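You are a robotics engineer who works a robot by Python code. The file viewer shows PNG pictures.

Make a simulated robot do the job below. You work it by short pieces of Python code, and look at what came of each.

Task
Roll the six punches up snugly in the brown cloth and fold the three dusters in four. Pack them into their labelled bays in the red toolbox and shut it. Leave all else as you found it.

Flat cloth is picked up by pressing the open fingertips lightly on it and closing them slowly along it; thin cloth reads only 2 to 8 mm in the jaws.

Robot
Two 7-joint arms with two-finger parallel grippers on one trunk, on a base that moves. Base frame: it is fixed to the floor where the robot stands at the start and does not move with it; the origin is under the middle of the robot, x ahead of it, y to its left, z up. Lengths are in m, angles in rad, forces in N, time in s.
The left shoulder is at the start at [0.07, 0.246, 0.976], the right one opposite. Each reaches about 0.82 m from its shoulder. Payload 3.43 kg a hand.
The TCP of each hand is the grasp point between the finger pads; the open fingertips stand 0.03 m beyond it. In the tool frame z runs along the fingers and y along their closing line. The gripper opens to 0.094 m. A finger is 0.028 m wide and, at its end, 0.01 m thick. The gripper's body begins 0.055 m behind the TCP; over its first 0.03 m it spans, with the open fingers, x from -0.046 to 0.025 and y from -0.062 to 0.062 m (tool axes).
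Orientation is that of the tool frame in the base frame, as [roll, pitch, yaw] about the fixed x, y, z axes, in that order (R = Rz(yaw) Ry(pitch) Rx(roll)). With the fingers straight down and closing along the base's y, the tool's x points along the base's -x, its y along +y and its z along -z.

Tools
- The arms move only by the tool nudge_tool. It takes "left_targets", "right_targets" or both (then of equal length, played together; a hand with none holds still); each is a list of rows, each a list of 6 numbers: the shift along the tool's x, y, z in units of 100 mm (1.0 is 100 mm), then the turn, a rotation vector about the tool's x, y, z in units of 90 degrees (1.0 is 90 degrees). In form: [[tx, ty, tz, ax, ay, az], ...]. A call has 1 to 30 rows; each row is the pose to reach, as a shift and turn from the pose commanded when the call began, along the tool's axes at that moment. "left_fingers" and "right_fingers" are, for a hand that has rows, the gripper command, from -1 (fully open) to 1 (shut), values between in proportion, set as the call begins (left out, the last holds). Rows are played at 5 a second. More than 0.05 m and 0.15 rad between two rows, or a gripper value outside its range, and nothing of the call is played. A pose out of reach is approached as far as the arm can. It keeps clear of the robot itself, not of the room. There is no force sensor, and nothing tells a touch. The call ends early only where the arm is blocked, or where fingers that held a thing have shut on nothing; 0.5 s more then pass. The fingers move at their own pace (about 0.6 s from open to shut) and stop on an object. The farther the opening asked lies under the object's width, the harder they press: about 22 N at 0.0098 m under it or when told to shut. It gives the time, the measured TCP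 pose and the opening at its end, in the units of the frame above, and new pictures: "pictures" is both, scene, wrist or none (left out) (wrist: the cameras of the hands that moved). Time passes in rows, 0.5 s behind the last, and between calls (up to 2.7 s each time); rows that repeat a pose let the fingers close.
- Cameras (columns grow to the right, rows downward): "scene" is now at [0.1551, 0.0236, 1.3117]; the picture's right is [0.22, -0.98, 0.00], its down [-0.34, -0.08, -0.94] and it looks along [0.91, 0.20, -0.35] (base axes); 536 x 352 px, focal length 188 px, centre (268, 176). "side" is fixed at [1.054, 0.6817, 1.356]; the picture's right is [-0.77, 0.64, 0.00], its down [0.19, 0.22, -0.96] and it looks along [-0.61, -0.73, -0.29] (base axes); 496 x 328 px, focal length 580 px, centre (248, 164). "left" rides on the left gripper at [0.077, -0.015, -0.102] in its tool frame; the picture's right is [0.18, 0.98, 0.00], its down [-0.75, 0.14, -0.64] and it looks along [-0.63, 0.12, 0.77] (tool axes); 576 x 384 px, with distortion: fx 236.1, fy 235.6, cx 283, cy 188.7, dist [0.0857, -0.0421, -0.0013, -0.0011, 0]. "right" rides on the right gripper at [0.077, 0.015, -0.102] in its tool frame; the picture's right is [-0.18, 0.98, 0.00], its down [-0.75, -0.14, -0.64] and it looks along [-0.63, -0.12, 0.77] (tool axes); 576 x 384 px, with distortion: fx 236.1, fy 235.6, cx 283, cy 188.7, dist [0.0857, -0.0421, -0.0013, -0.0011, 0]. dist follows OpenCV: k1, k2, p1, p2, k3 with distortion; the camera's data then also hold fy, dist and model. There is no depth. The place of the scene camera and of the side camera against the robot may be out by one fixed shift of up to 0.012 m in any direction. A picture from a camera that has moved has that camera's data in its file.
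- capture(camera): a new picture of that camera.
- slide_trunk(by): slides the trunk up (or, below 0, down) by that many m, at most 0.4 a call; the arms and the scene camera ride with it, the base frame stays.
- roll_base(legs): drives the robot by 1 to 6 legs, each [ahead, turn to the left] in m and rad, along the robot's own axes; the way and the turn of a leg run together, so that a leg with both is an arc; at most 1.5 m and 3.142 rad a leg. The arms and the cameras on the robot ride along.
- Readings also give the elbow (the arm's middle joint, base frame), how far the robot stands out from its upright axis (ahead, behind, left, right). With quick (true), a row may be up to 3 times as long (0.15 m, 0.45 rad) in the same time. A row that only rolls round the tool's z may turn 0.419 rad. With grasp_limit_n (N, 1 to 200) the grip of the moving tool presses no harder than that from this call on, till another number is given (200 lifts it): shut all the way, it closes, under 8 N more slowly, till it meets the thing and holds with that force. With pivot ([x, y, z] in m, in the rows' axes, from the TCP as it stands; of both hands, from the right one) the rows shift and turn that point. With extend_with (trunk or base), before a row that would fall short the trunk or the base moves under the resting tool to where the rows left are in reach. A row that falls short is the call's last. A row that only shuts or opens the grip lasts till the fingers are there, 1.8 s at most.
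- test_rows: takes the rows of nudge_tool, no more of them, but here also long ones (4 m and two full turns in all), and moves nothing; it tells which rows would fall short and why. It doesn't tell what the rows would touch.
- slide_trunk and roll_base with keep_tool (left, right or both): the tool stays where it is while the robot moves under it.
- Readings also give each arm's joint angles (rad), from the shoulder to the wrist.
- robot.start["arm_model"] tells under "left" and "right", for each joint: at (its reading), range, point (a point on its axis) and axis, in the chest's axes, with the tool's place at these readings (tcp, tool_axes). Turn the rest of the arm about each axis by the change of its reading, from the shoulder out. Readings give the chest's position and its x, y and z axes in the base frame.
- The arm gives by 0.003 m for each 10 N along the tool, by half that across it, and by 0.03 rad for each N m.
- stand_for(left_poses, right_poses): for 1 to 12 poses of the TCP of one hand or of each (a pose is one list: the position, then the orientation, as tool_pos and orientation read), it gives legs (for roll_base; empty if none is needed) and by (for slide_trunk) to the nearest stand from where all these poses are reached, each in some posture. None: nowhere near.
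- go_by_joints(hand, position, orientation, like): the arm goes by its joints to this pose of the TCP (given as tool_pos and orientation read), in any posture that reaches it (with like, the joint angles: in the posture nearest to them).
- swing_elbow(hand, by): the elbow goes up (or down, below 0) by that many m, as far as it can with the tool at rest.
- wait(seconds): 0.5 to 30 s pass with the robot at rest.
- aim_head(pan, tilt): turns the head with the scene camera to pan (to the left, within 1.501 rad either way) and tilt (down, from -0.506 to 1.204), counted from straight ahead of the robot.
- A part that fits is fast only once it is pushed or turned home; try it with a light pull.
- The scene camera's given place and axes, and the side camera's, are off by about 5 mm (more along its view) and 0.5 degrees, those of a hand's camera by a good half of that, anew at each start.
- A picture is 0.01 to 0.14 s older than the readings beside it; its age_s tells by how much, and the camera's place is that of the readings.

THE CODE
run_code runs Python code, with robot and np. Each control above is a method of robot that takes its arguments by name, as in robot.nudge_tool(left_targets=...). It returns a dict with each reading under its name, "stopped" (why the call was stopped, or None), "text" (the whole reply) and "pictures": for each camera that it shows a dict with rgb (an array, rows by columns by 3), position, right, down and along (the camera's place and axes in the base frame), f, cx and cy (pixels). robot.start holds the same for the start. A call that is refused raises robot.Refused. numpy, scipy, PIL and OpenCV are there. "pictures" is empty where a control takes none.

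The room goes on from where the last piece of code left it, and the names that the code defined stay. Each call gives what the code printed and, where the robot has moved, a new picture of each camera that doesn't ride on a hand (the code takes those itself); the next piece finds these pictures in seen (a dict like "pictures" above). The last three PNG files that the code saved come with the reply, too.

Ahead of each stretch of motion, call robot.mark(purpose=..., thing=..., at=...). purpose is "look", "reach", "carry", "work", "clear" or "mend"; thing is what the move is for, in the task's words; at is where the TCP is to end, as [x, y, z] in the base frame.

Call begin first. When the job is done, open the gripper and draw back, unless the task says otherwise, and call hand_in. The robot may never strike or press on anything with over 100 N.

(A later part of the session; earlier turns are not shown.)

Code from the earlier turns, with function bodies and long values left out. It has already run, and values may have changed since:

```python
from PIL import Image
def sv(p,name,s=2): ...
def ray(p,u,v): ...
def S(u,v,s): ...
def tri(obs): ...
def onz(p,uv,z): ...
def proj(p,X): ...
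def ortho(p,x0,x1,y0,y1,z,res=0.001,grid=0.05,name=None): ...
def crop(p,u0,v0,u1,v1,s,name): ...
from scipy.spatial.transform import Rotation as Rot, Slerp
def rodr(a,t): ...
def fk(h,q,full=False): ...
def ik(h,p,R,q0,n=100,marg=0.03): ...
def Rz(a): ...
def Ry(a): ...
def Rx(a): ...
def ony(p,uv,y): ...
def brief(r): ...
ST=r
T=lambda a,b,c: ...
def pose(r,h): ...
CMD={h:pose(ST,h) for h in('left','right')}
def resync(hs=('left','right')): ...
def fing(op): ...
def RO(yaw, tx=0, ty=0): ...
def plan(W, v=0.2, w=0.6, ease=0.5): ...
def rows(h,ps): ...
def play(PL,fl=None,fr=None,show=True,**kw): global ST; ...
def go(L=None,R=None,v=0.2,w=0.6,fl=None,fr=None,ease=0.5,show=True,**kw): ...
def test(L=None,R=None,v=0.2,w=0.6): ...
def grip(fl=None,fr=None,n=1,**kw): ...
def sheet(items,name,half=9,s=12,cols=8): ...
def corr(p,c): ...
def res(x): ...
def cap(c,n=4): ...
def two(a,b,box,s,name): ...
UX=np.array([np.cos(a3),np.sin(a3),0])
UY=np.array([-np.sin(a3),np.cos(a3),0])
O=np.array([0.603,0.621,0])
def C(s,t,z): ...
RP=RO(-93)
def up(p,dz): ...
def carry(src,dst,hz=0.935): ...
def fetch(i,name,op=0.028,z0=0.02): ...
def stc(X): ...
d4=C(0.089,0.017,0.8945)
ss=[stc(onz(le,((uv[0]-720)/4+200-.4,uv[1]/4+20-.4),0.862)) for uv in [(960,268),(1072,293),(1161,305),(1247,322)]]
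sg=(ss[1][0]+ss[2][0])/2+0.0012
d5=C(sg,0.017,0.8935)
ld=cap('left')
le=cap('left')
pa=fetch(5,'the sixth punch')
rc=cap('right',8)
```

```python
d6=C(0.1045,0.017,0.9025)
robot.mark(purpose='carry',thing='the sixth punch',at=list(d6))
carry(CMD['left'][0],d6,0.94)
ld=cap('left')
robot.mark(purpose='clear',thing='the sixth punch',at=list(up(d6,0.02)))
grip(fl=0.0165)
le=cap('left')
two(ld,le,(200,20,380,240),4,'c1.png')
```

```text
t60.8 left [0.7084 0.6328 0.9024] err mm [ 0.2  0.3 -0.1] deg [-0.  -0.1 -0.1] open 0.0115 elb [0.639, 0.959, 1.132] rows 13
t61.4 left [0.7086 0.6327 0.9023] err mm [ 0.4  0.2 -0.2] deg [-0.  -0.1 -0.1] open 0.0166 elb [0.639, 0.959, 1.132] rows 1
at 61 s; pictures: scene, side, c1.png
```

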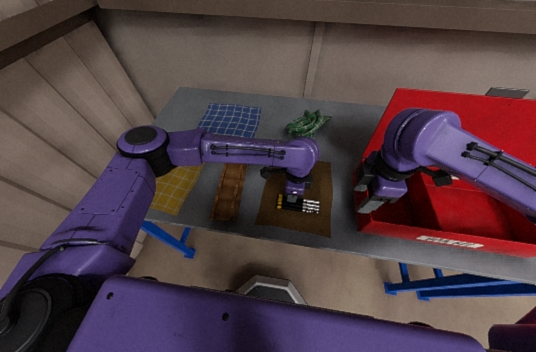

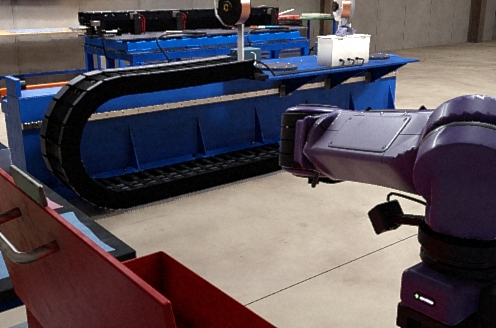

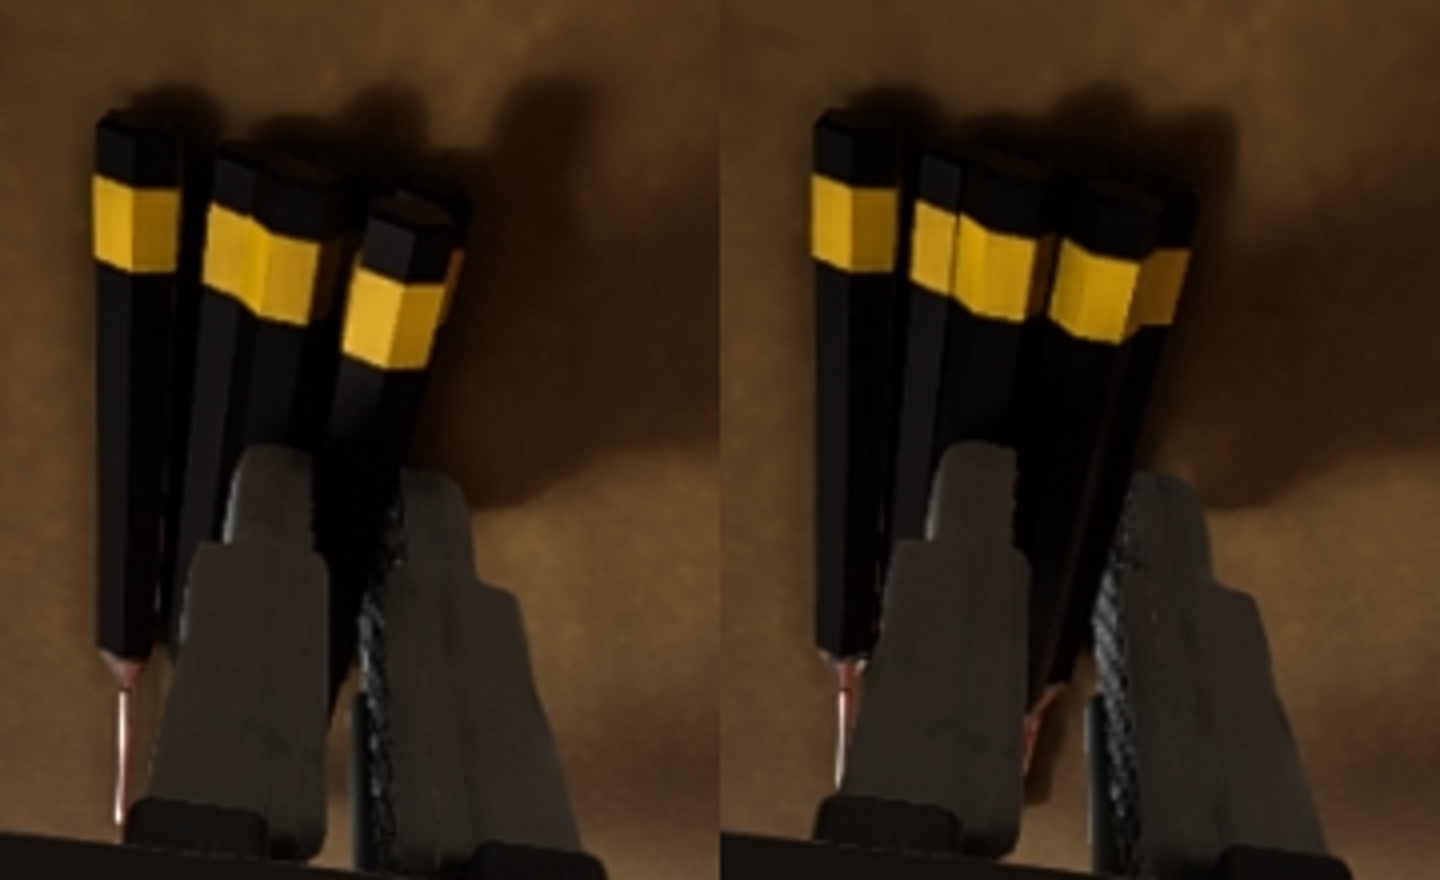

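```python
RQ=RO(87)
src=CMD['left'][0]
robot.mark(purpose='reach',thing='the near hem of the brown cloth',at=list(C(0.02,0.068,0.905)))
L=[(up(src,0.018),RP),(C(0.06,0.045,0.935),RP),(C(0.02,0.068,0.905),RP)]
Rr=[([0.645,0.49,1.0],RO(89)),(C(0.03,-0.08,0.95),RQ),(C(0.02,-0.068,0.905),RQ)]
test(L=L,R=Rr)
PL=plan({'left':L,'right':Rr},[0.15,0.15,0.12])
play({h:PL[h][:3] for h in PL},fr=0.03,show=False)
play({h:PL[h][3:] for h in PL},fl=0.03)
la=cap('left');ra=cap('right');sv(la,'left.png');sv(ra,'right.png')
def orth2(ps,x0,x1,y0,y1,z,res,grid,name):
    Image.fromarray(np.vstack([ortho(p,x0,x1,y0,y1,z,res,grid) for p in ps])).save(name)
orth2([la,ra],0.56,0.76,0.46,0.78,0.8516,0.0004,0.02,'o1.png')
```

```text
7 rows: every row is in reach
t64.1 left [0.6268 0.6878 0.9051] err mm [ 0.3 -0.1  0.1] deg [-0. -0. -0.] open 0.0294 elb [0.622, 1.021, 1.141] rows 6
t64.1 right [0.6194 0.5519 0.9048] err mm [-0.  -0.1 -0.2] deg [0.1 0.  0.2] open 0.0301 elb [0.549, 0.224, 1.085] rows 6
at 64 s; pictures: scene, side, left.png, right.png, o1.png
```

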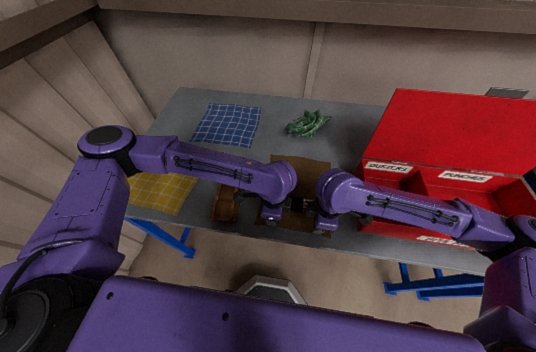

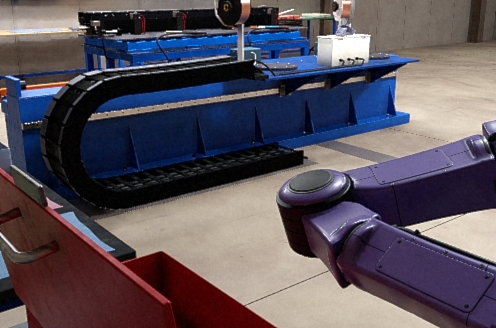

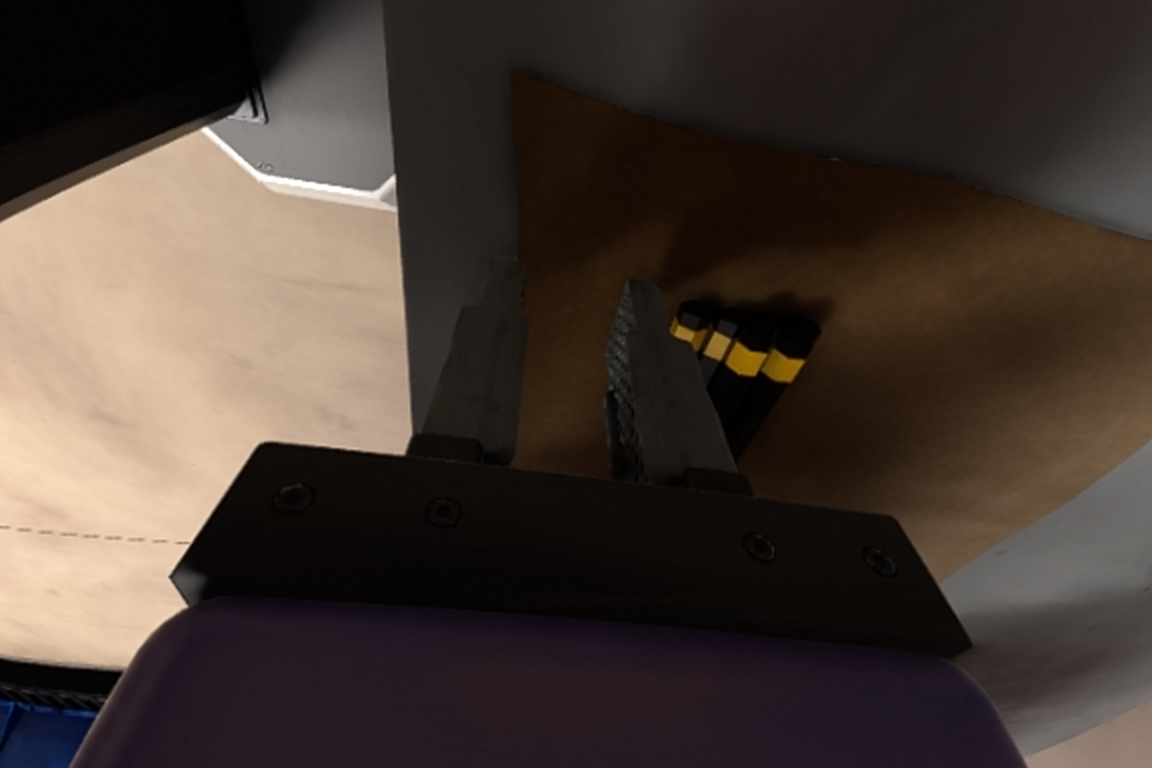

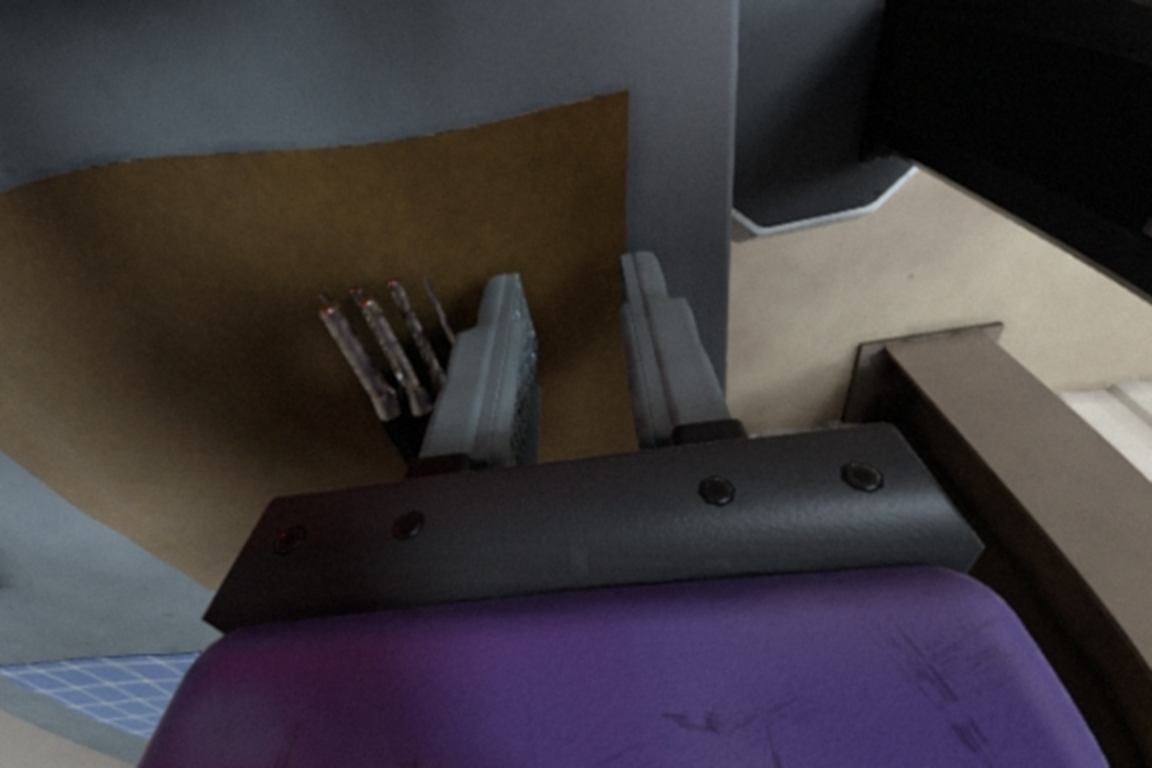

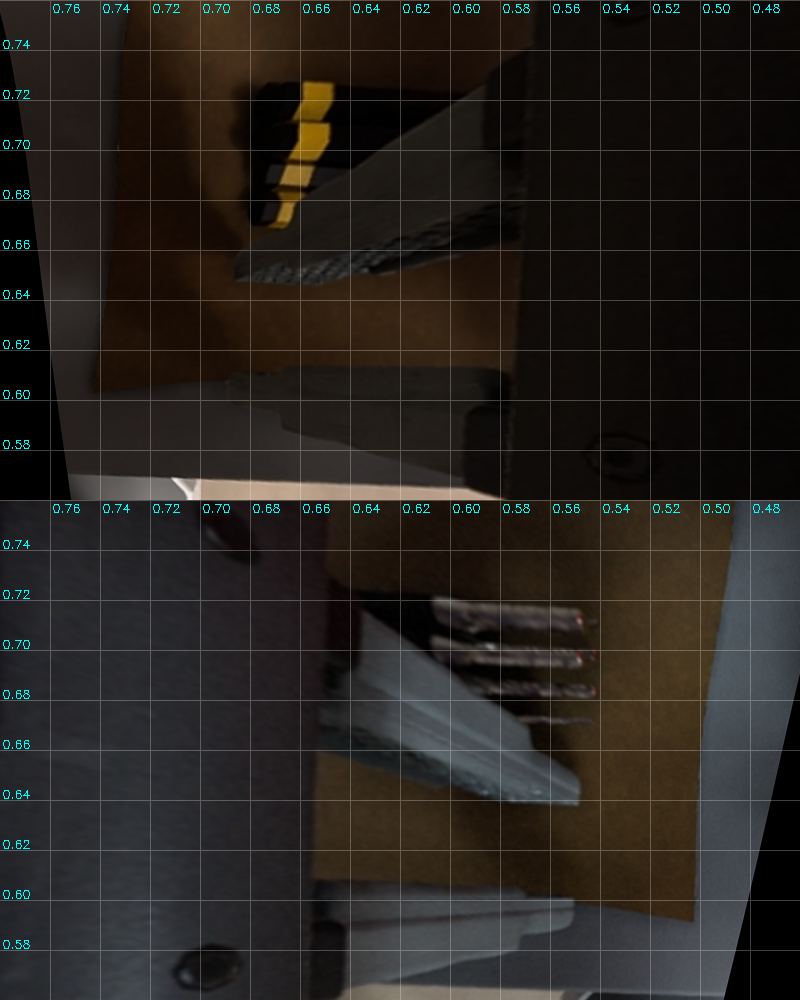

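```python
pl=np.array([0.627,0.688,0.8795]);pr=np.array([0.6185,0.552,0.8795])
robot.mark(purpose='reach',thing='the near hem of the brown cloth',at=list(pl))
go(L=[(pl,RP)],R=[(pr,RQ)],v=0.05)
la=cap('left');ra=cap('right')
robot.mark(purpose='work',thing='the near hem of the brown cloth',at=list(pl+0.012*UX))
play({'left':[(pl+UX*0.003*k,RP) for k in range(1,5)]+[(pl+UX*0.012,RP)]*2,'right':[(pr+UX*0.003*k,RQ) for k in range(1,5)]+[(pr+UX*0.012,RQ)]*2},fl=0,fr=0,grasp_limit_n=7)
lb=cap('left');rb=cap('right')
def gam(p,g=0.7):
    q=dict(p);a=p['rgb'].astype(float)/255;a=a/max(np.percentile(a,97),0.3);q['rgb']=(np.clip(a,0,1)**g*255).astype(np.uint8);return q
two(gam(la),gam(lb),(200,0,440,240),3,'c1.png');two(gam(ra),gam(rb),(140,0,380,240),3,'c2.png')
```

```text
t65.6 left [0.6268 0.688  0.8813] err mm [-0.2  0.   1.8] deg [-0.  -0.1 -0.1] open 0.0294 elb [0.622, 1.019, 1.129] rows 6
t65.6 right [0.6184 0.5521 0.8818] err mm [-0.1  0.1  2.3] deg [ 0.1 -0.1  0.2] open 0.0301 elb [0.545, 0.224, 1.075] rows 6
t67.5 left [0.6388 0.6872 0.8814] err mm [-0.2 -0.2  1.9] deg [-0.2 -0.1 -0.1] open 0.0026 elb [0.621, 1.019, 1.125] rows 6
t67.5 right [0.6303 0.5518 0.8818] err mm [-0.2  0.4  2.3] deg [-0.1 -0.1  0.1] open 0.0026 elb [0.546, 0.227, 1.073] rows 6
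at 68 s; pictures: scene, side, c1.png, c2.png
```

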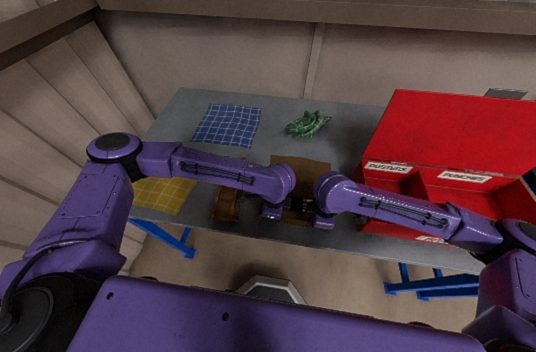

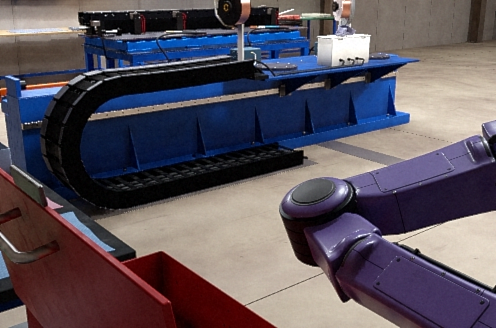

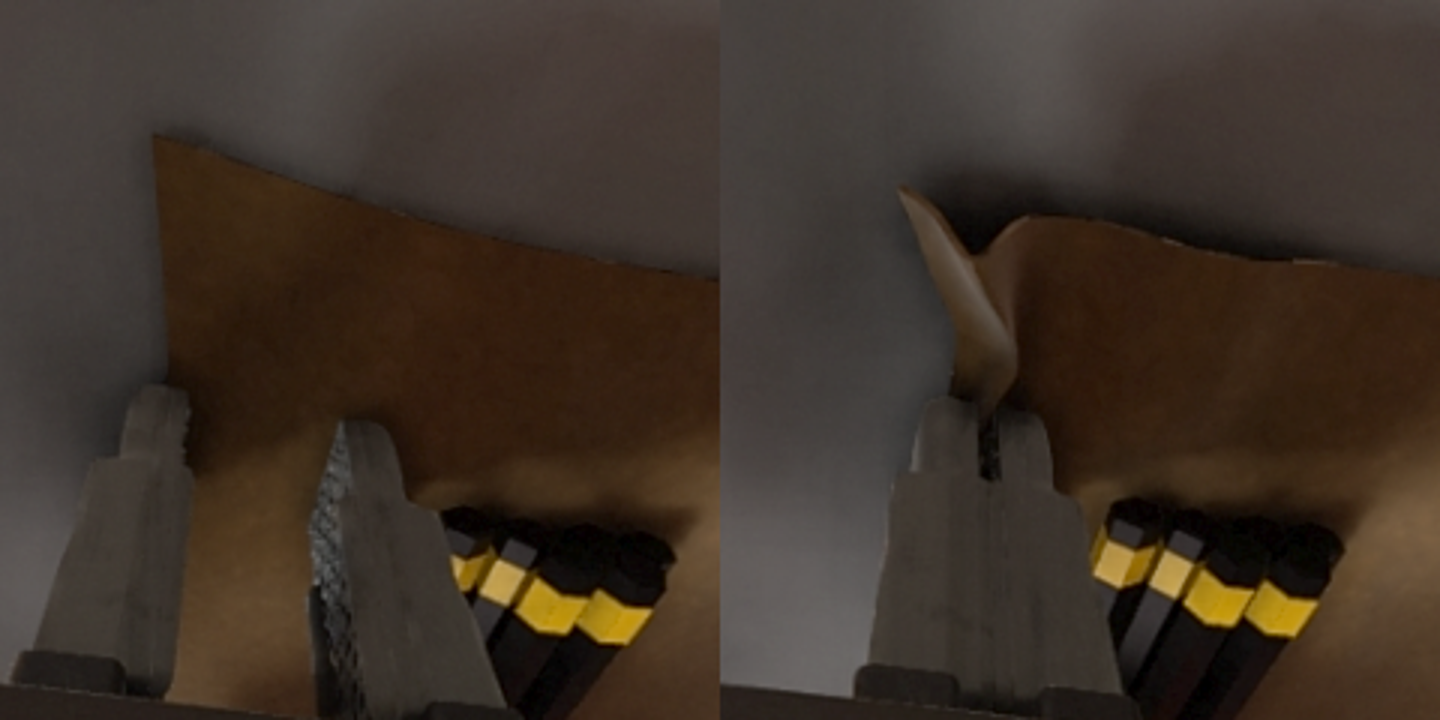

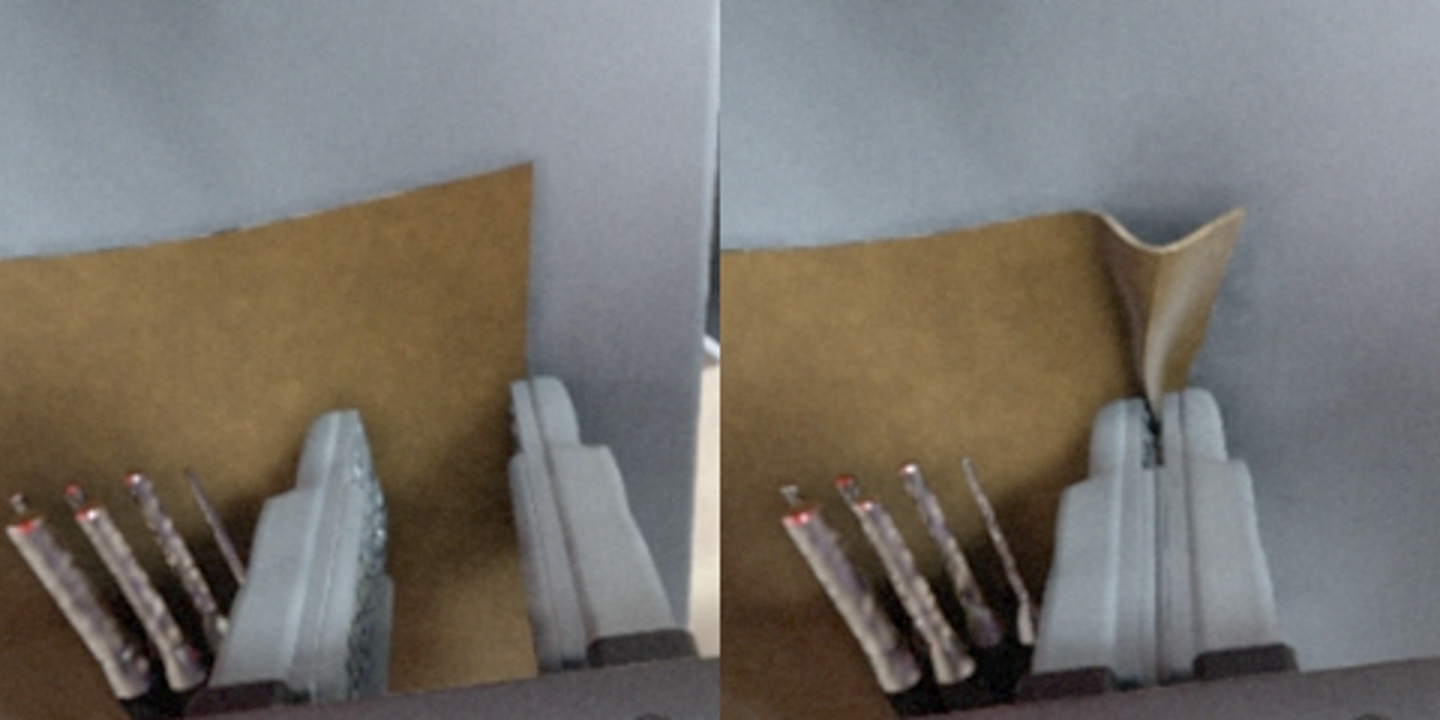

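```python
ZT=0.8515
def tip(h,s,t,ht,tilt=0,yaw=0):
    R=Rot.from_rotvec(UY*np.radians(tilt)).as_matrix()@Rz(yaw)@(RP if h=='left' else RQ)
    return (C(s,t,ZT+ht)-0.03*R[:,2],R)
def both(pts,tl=0.068,tr=-0.068):
    return dict(L=[tip('left',s,tl,ht,a) for s,ht,a in pts],R=[tip('right',s-0.001,tr,ht,a) for s,ht,a in pts])
print(stc(CMD['left'][0]),stc(CMD['right'][0]))
W=both([(0.036,0.015,3),(0.05,0.029,12),(0.07,0.036,24),(0.095,0.033,35)])
test(**W)
robot.mark(purpose='work',thing='fold the hem over the punches',at=list(W['L'][-1][0]))
go(**W,v=0.06,w=0.4,grasp_limit_n=15)
lb=cap('left');rb=cap('right')
def pair(a,b,name='c1.png',s=3):
    im=Image.fromarray(np.hstack([gam(a)['rgb'][0:250,160:420],gam(b)['rgb'][0:250,150:410]]));im.resize((im.width*s,im.height*s),Image.BICUBIC).save(name)
pair(lb,rb)
sb=cap('scene',8);crop(gam(sb),230,140,370,250,8,'c2.png')
```

```text
[0.0325 0.0682 0.8795] [ 0.0311 -0.0681  0.8795]
8 rows: every row is in reach
t70.4 left [0.7189 0.6827 0.9086] err mm [ 0.3 -0.3 -0.5] deg [-0.1 -0.  -0.2] open 0.0026 elb [0.64, 0.948, 1.13] rows 12
t70.4 right [0.7107 0.547  0.9088] err mm [ 0.2 -0.3 -0.3] deg [-0.  -0.   0.1] open 0.0022 elb [0.6, 0.29, 1.101] rows 12
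at 70 s; pictures: scene, side, c1.png, c2.png
```

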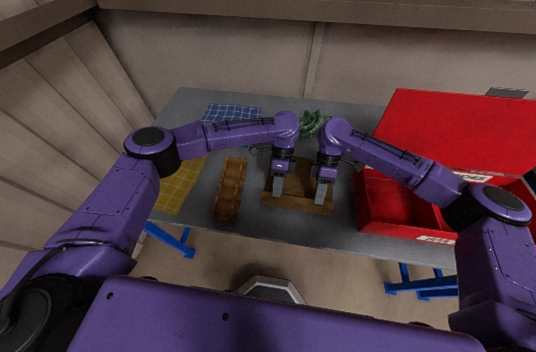

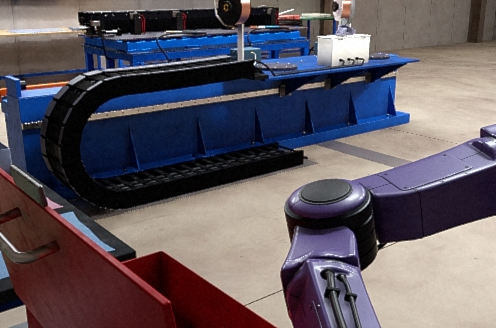

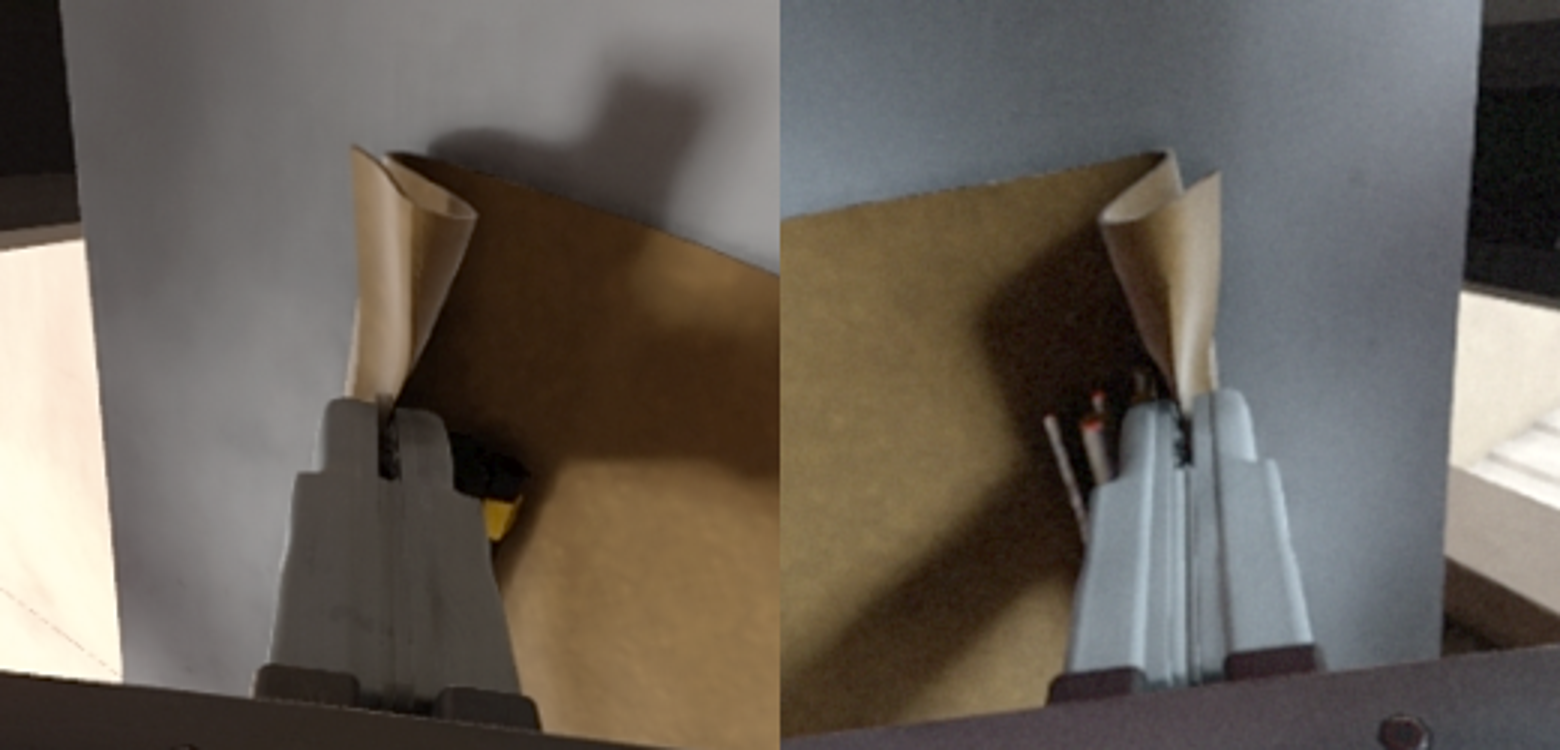

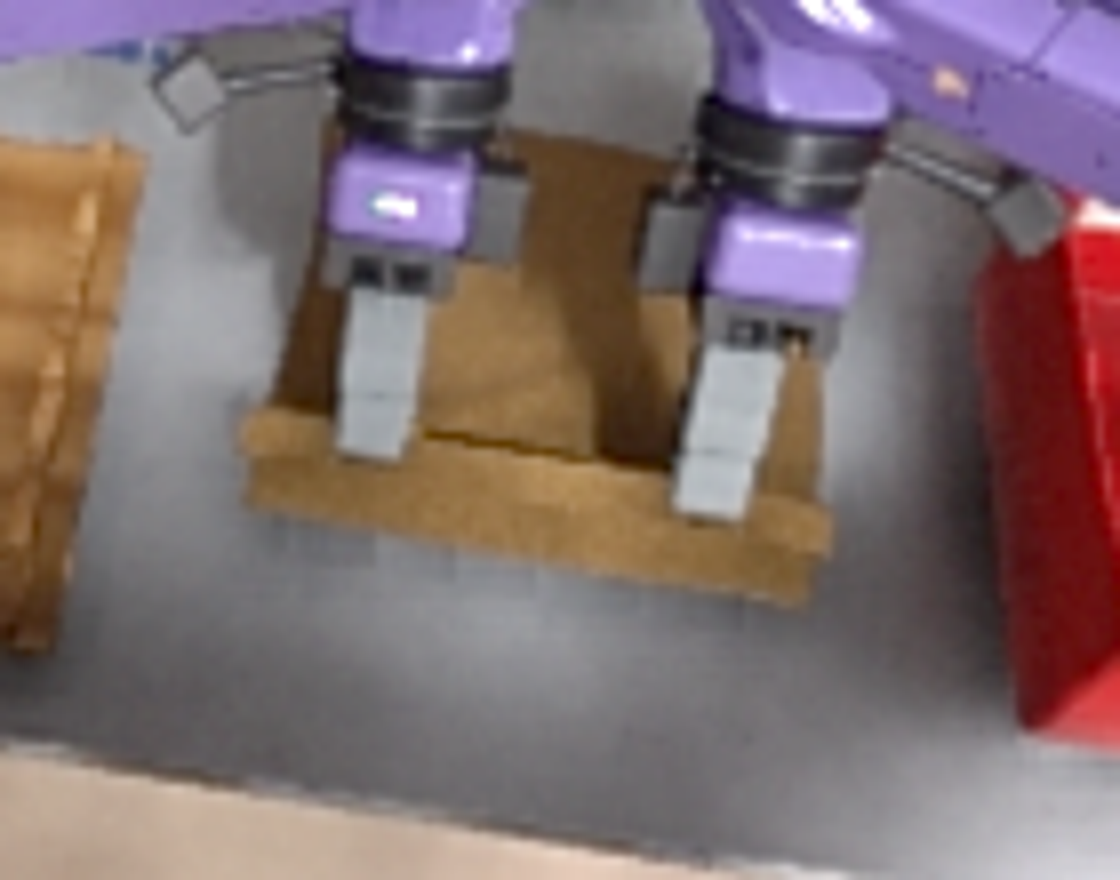

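```python
def PLp(u,v,s=3):return (u/s+160-.33,v/s-.33)
def PRp(u,v,s=3):return ((u-260*s)/s+150-.33,v/s-.33)
print('liftoff L',stc(onz(lb,PLp(388,152),0.856)),'R',stc(onz(rb,PRp(1170,150),0.856)))
print('front band',stc(onz(lb,PLp(503,520),0.859)))
print('tips',stc(onz(rb,PRp(1048,415),0.8575)),stc(onz(rb,PRp(1099,397),0.8575)),stc(onz(rb,PRp(1092,425),0.867)))
def ont(p,uv,t):
    o,d=ray(p,*uv);return o+d*(t-(o-O)@UY)/(d@UY)
print('edge L',[stc(ont(lb,PLp(*uv),0.119)) for uv in[(388,152),(476,215),(353,145)]])
print('edge R',[stc(ont(rb,PRp(*uv),-0.122)) for uv in[(1170,150),(1100,218),(1220,172)]])
print('tips on t',[stc(ont(rb,PRp(*uv),-0.0775)) for uv in[(1048,415),(1099,397),(1092,425),(1140,375)]])
sv(gam(lb),'left.png');sv(gam(rb),'right.png')
```

```text
liftoff L [0.0677 0.1156 0.856 ] R [ 0.0675 -0.1174  0.856 ]
front band [0.1191 0.0511 0.859 ]
tips [ 0.1118 -0.0771  0.8575] [ 0.0987 -0.0757  0.8575] [ 0.1061 -0.0752  0.867 ]
edge L [array([0.0783, 0.119 , 0.873 ]), array([0.1075, 0.119 , 0.8922]), array([0.0733, 0.119 , 0.8771])]
edge R [array([ 0.0817, -0.122 ,  0.8785]), array([ 0.1099, -0.122 ,  0.902 ]), array([ 0.0888, -0.122 ,  0.9022])]
tips on t [array([ 0.1121, -0.0775,  0.8584]), array([ 0.1002, -0.0775,  0.861 ]), array([ 0.1078, -0.0775,  0.8712]), array([ 0.0883, -0.0775,  0.8599])]
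at 70 s; pictures: left.png, right.png
```

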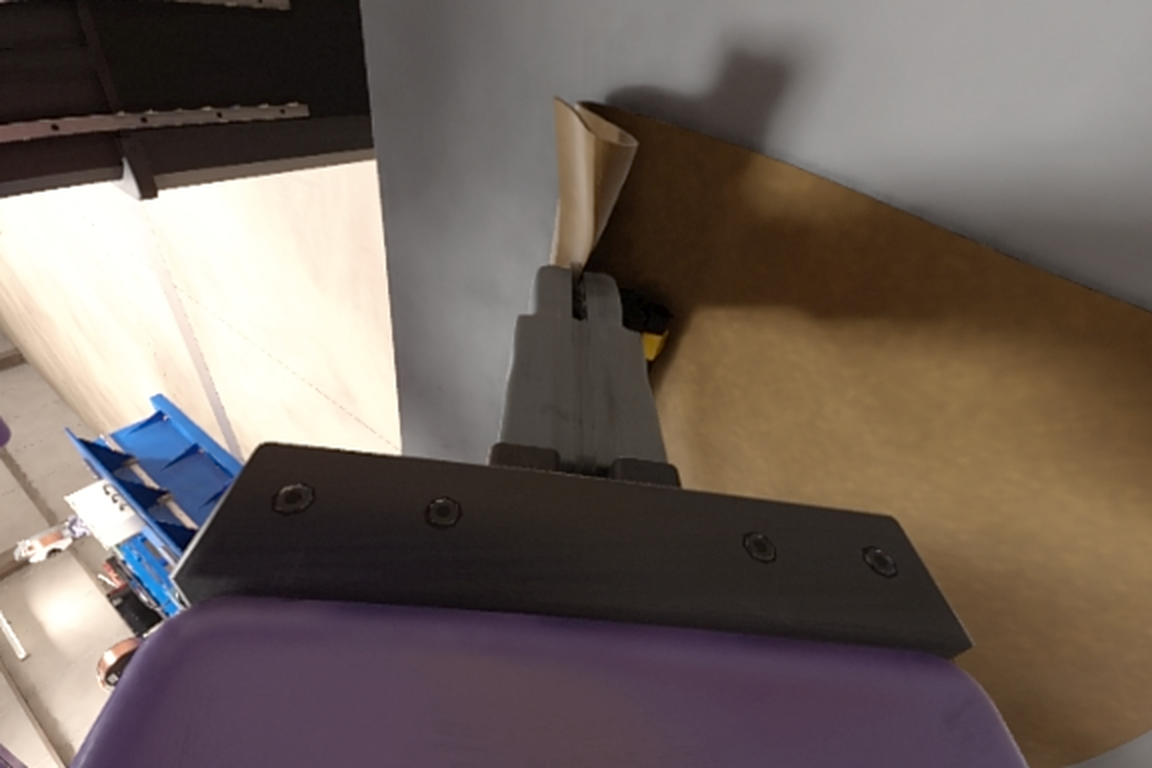

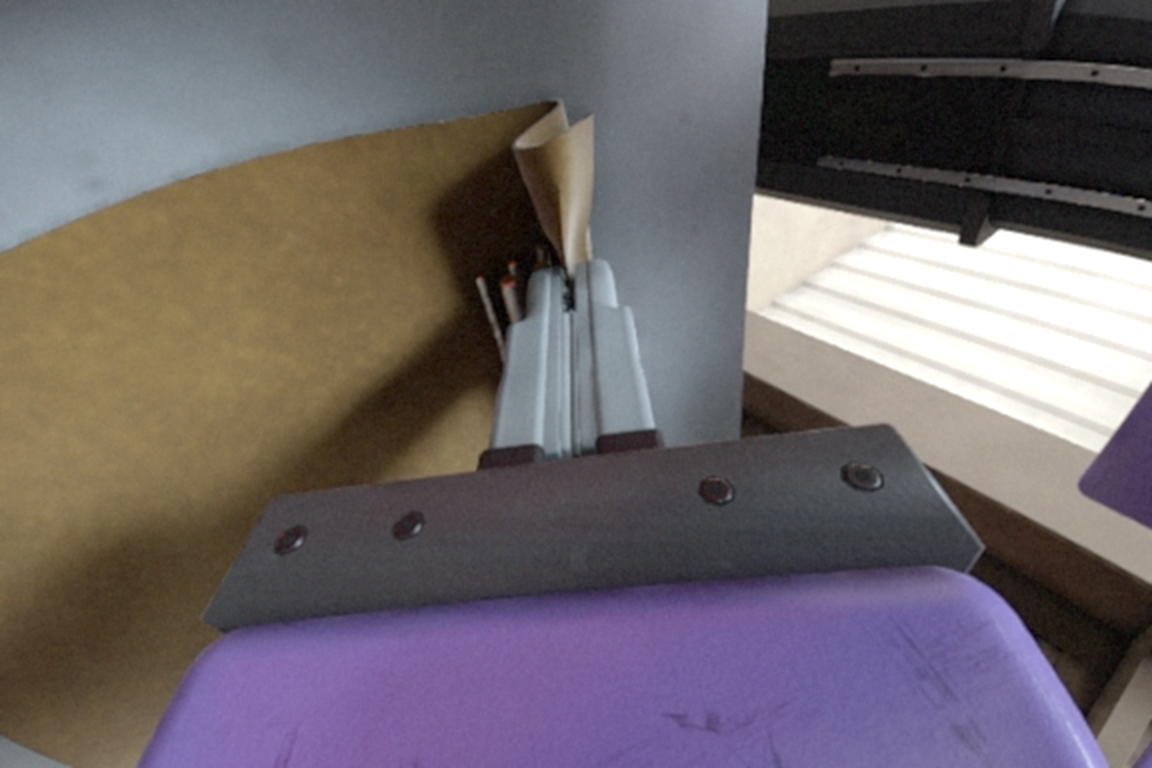

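```python
W=both([(0.113,0.032,41),(0.130,0.029,46)])
test(**W)
robot.mark(purpose='work',thing='fold the hem over the punches',at=list(W['L'][-1][0]))
go(**W,v=0.05,w=0.4)
lb=cap('left');rb=cap('right');pair(lb,rb)
sb=cap('scene',8);crop(gam(sb),230,140,370,250,8,'c2.png')
```

```text
4 rows: every row is in reach
t72.1 left [0.7578 0.6807 0.9014] err mm [-0.1 -0.3  0.1] deg [-0.1 -0.5 -0.1] open 0.0026 elb [0.639, 0.877, 1.119] rows 7
t72.1 right [0.75   0.5447 0.9015] err mm [ 0.2 -0.5  0.2] deg [-0.1 -0.  -0.1] open 0.0022 elb [0.622, 0.344, 1.108] rows 7
at 72 s; pictures: scene, side, c1.png, c2.png
```

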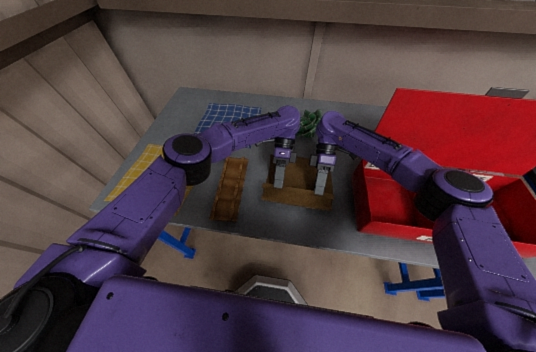

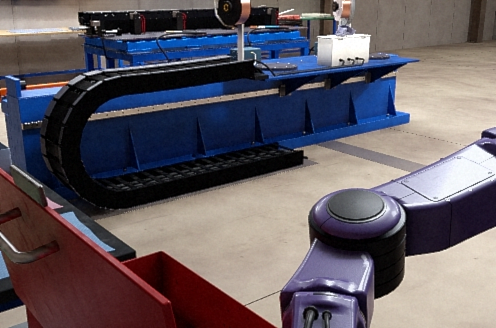

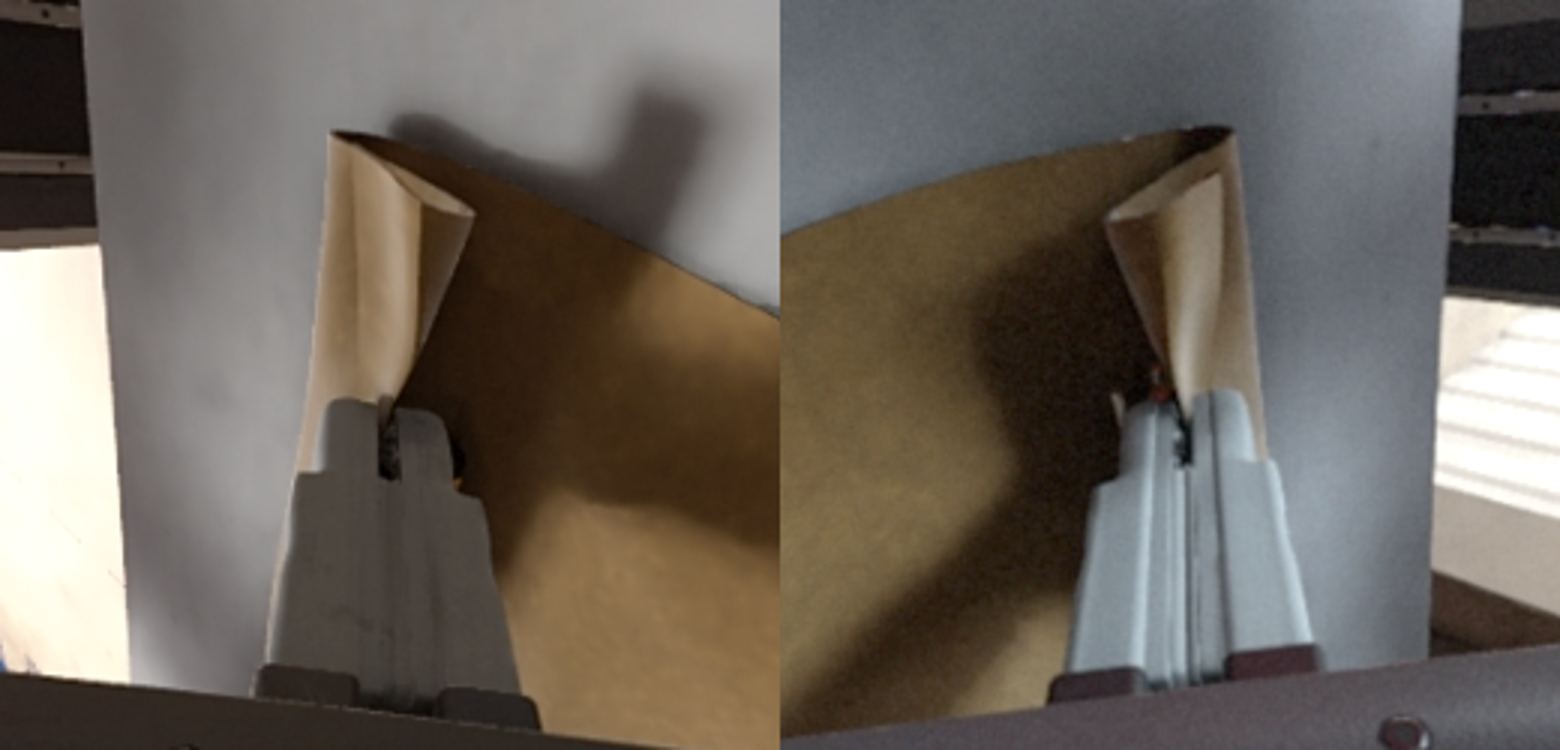

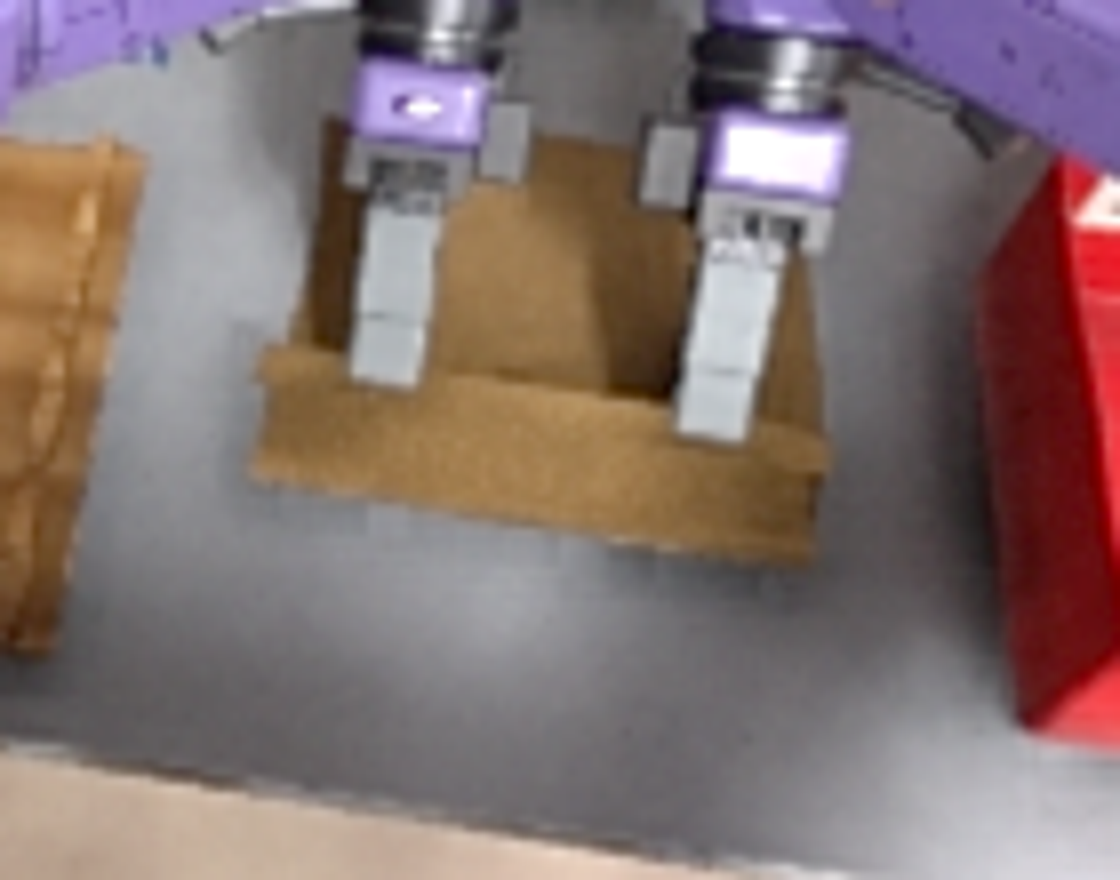

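```python
print('rear L',stc(ont(lb,PLp(332,133),0.118)),'R',stc(ont(rb,PRp(1232,130),-0.12)))
print('front head',stc(ont(lb,PLp(463,455),0.064)),stc(onz(lb,PLp(463,455),0.858)))
print('tips on t',[stc(ont(rb,PRp(*uv),-0.0775)) for uv in[(1115,395),(1157,372),(1162,392)]])
print('scene rear',[stc(onz(sb,(u/8+230-.44,v/8+140-.44),0.858)) for u,v in [(252,477),(520,520),(812,558)]],'far',stc(onz(sb,(326/8+230-.44,116/8+140-.44),0.8516)))
q=gam(lb,0.45);crop(q,270,110,340,190,12,'c1.png');q=gam(rb,0.45);crop(q,240,100,310,170,12,'c2.png')
```

```text
rear L [0.0949 0.118  0.8715] R [ 0.0947 -0.12    0.8734]
front head [0.1362 0.064  0.8569] [0.1369 0.0647 0.858 ]
tips on t [array([ 0.128 , -0.0775,  0.8593]), array([ 0.1156, -0.0775,  0.8605]), array([ 0.1222, -0.0775,  0.8689])]
scene rear [array([0.0839, 0.1146, 0.858 ]), array([8.43e-02, 2.00e-04, 8.58e-01]), array([ 0.0886, -0.12  ,  0.858 ])] far [0.292  0.1185 0.8516]
at 72 s; pictures: c1.png, c2.png
```

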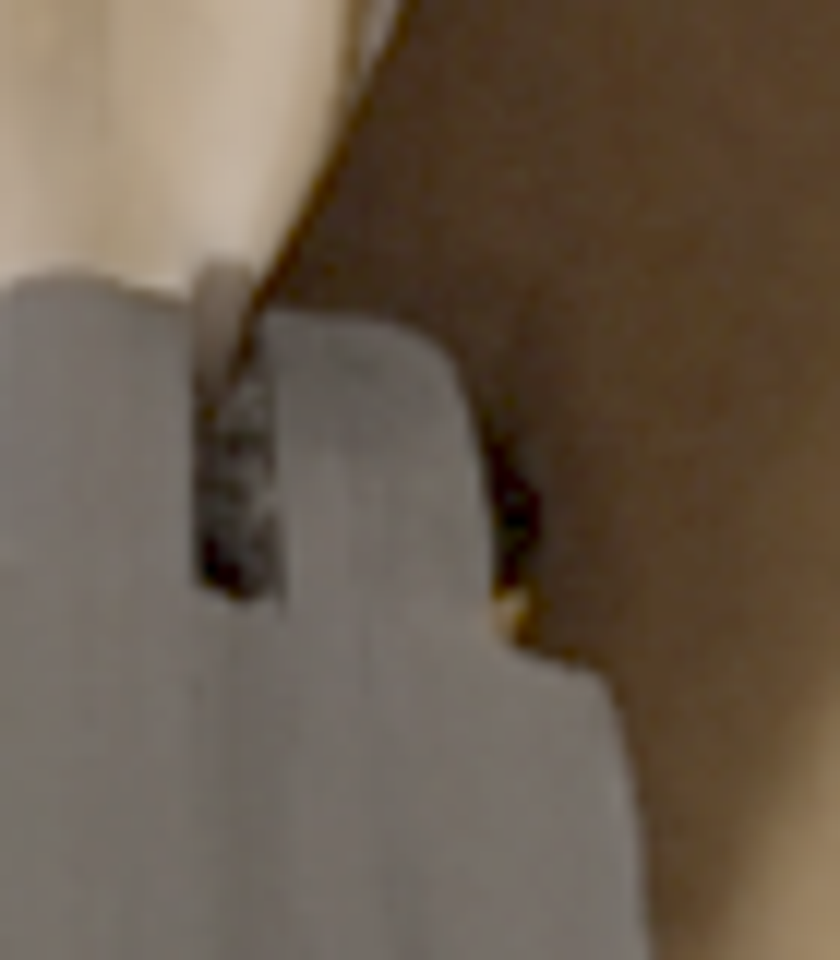

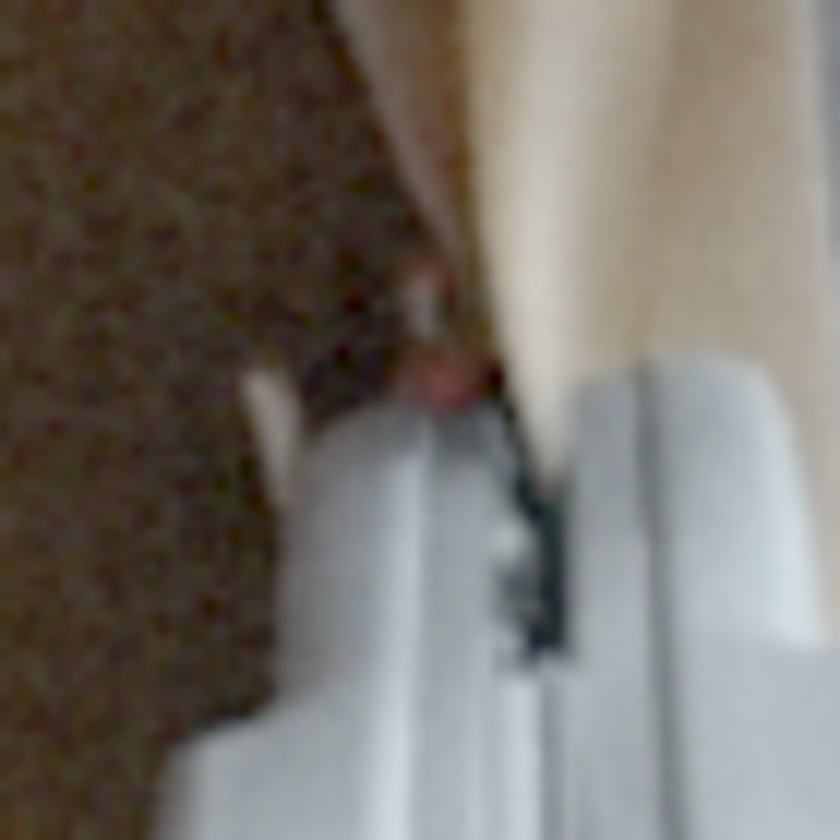

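```python
W=both([(0.145,0.040,44),(0.165,0.055,36)])
robot.mark(purpose='clear',thing='the near hem of the brown cloth',at=list(W['L'][-1][0]))
grip(fl=0.018,fr=0.018)
lb=cap('left');rb=cap('right');pair(lb,rb)
go(**W,v=0.06,w=0.4)
lb=cap('left');rb=cap('right');pair(lb,rb,'c3.png')
sb=cap('scene',8);crop(gam(sb),230,140,370,250,8,'c2.png')
```

```text
t72.7 left [0.7583 0.6808 0.9008] err mm [ 0.4 -0.2 -0.5] deg [-0.2 -0.  -0.1] open 0.0182 elb [0.639, 0.874, 1.118] rows 1
t72.7 right [0.7502 0.5448 0.9013] err mm [ 0.4 -0.4 -0. ] deg [-0.1 -0.  -0.1] open 0.0182 elb [0.623, 0.344, 1.108] rows 1
t75.3 left [0.7892 0.6794 0.9308] err mm [0.3 0.1 0. ] deg [ 0.2 -0.2 -0.1] open 0.0182 elb [0.642, 0.881, 1.14] rows 7
t75.3 right [0.7813 0.5435 0.9304] err mm [ 0.5 -0.1 -0.4] deg [0. 0. 0.] open 0.0182 elb [0.625, 0.341, 1.127] rows 7
at 75 s; pictures: scene, side, c1.png, c3.png, c2.png
```

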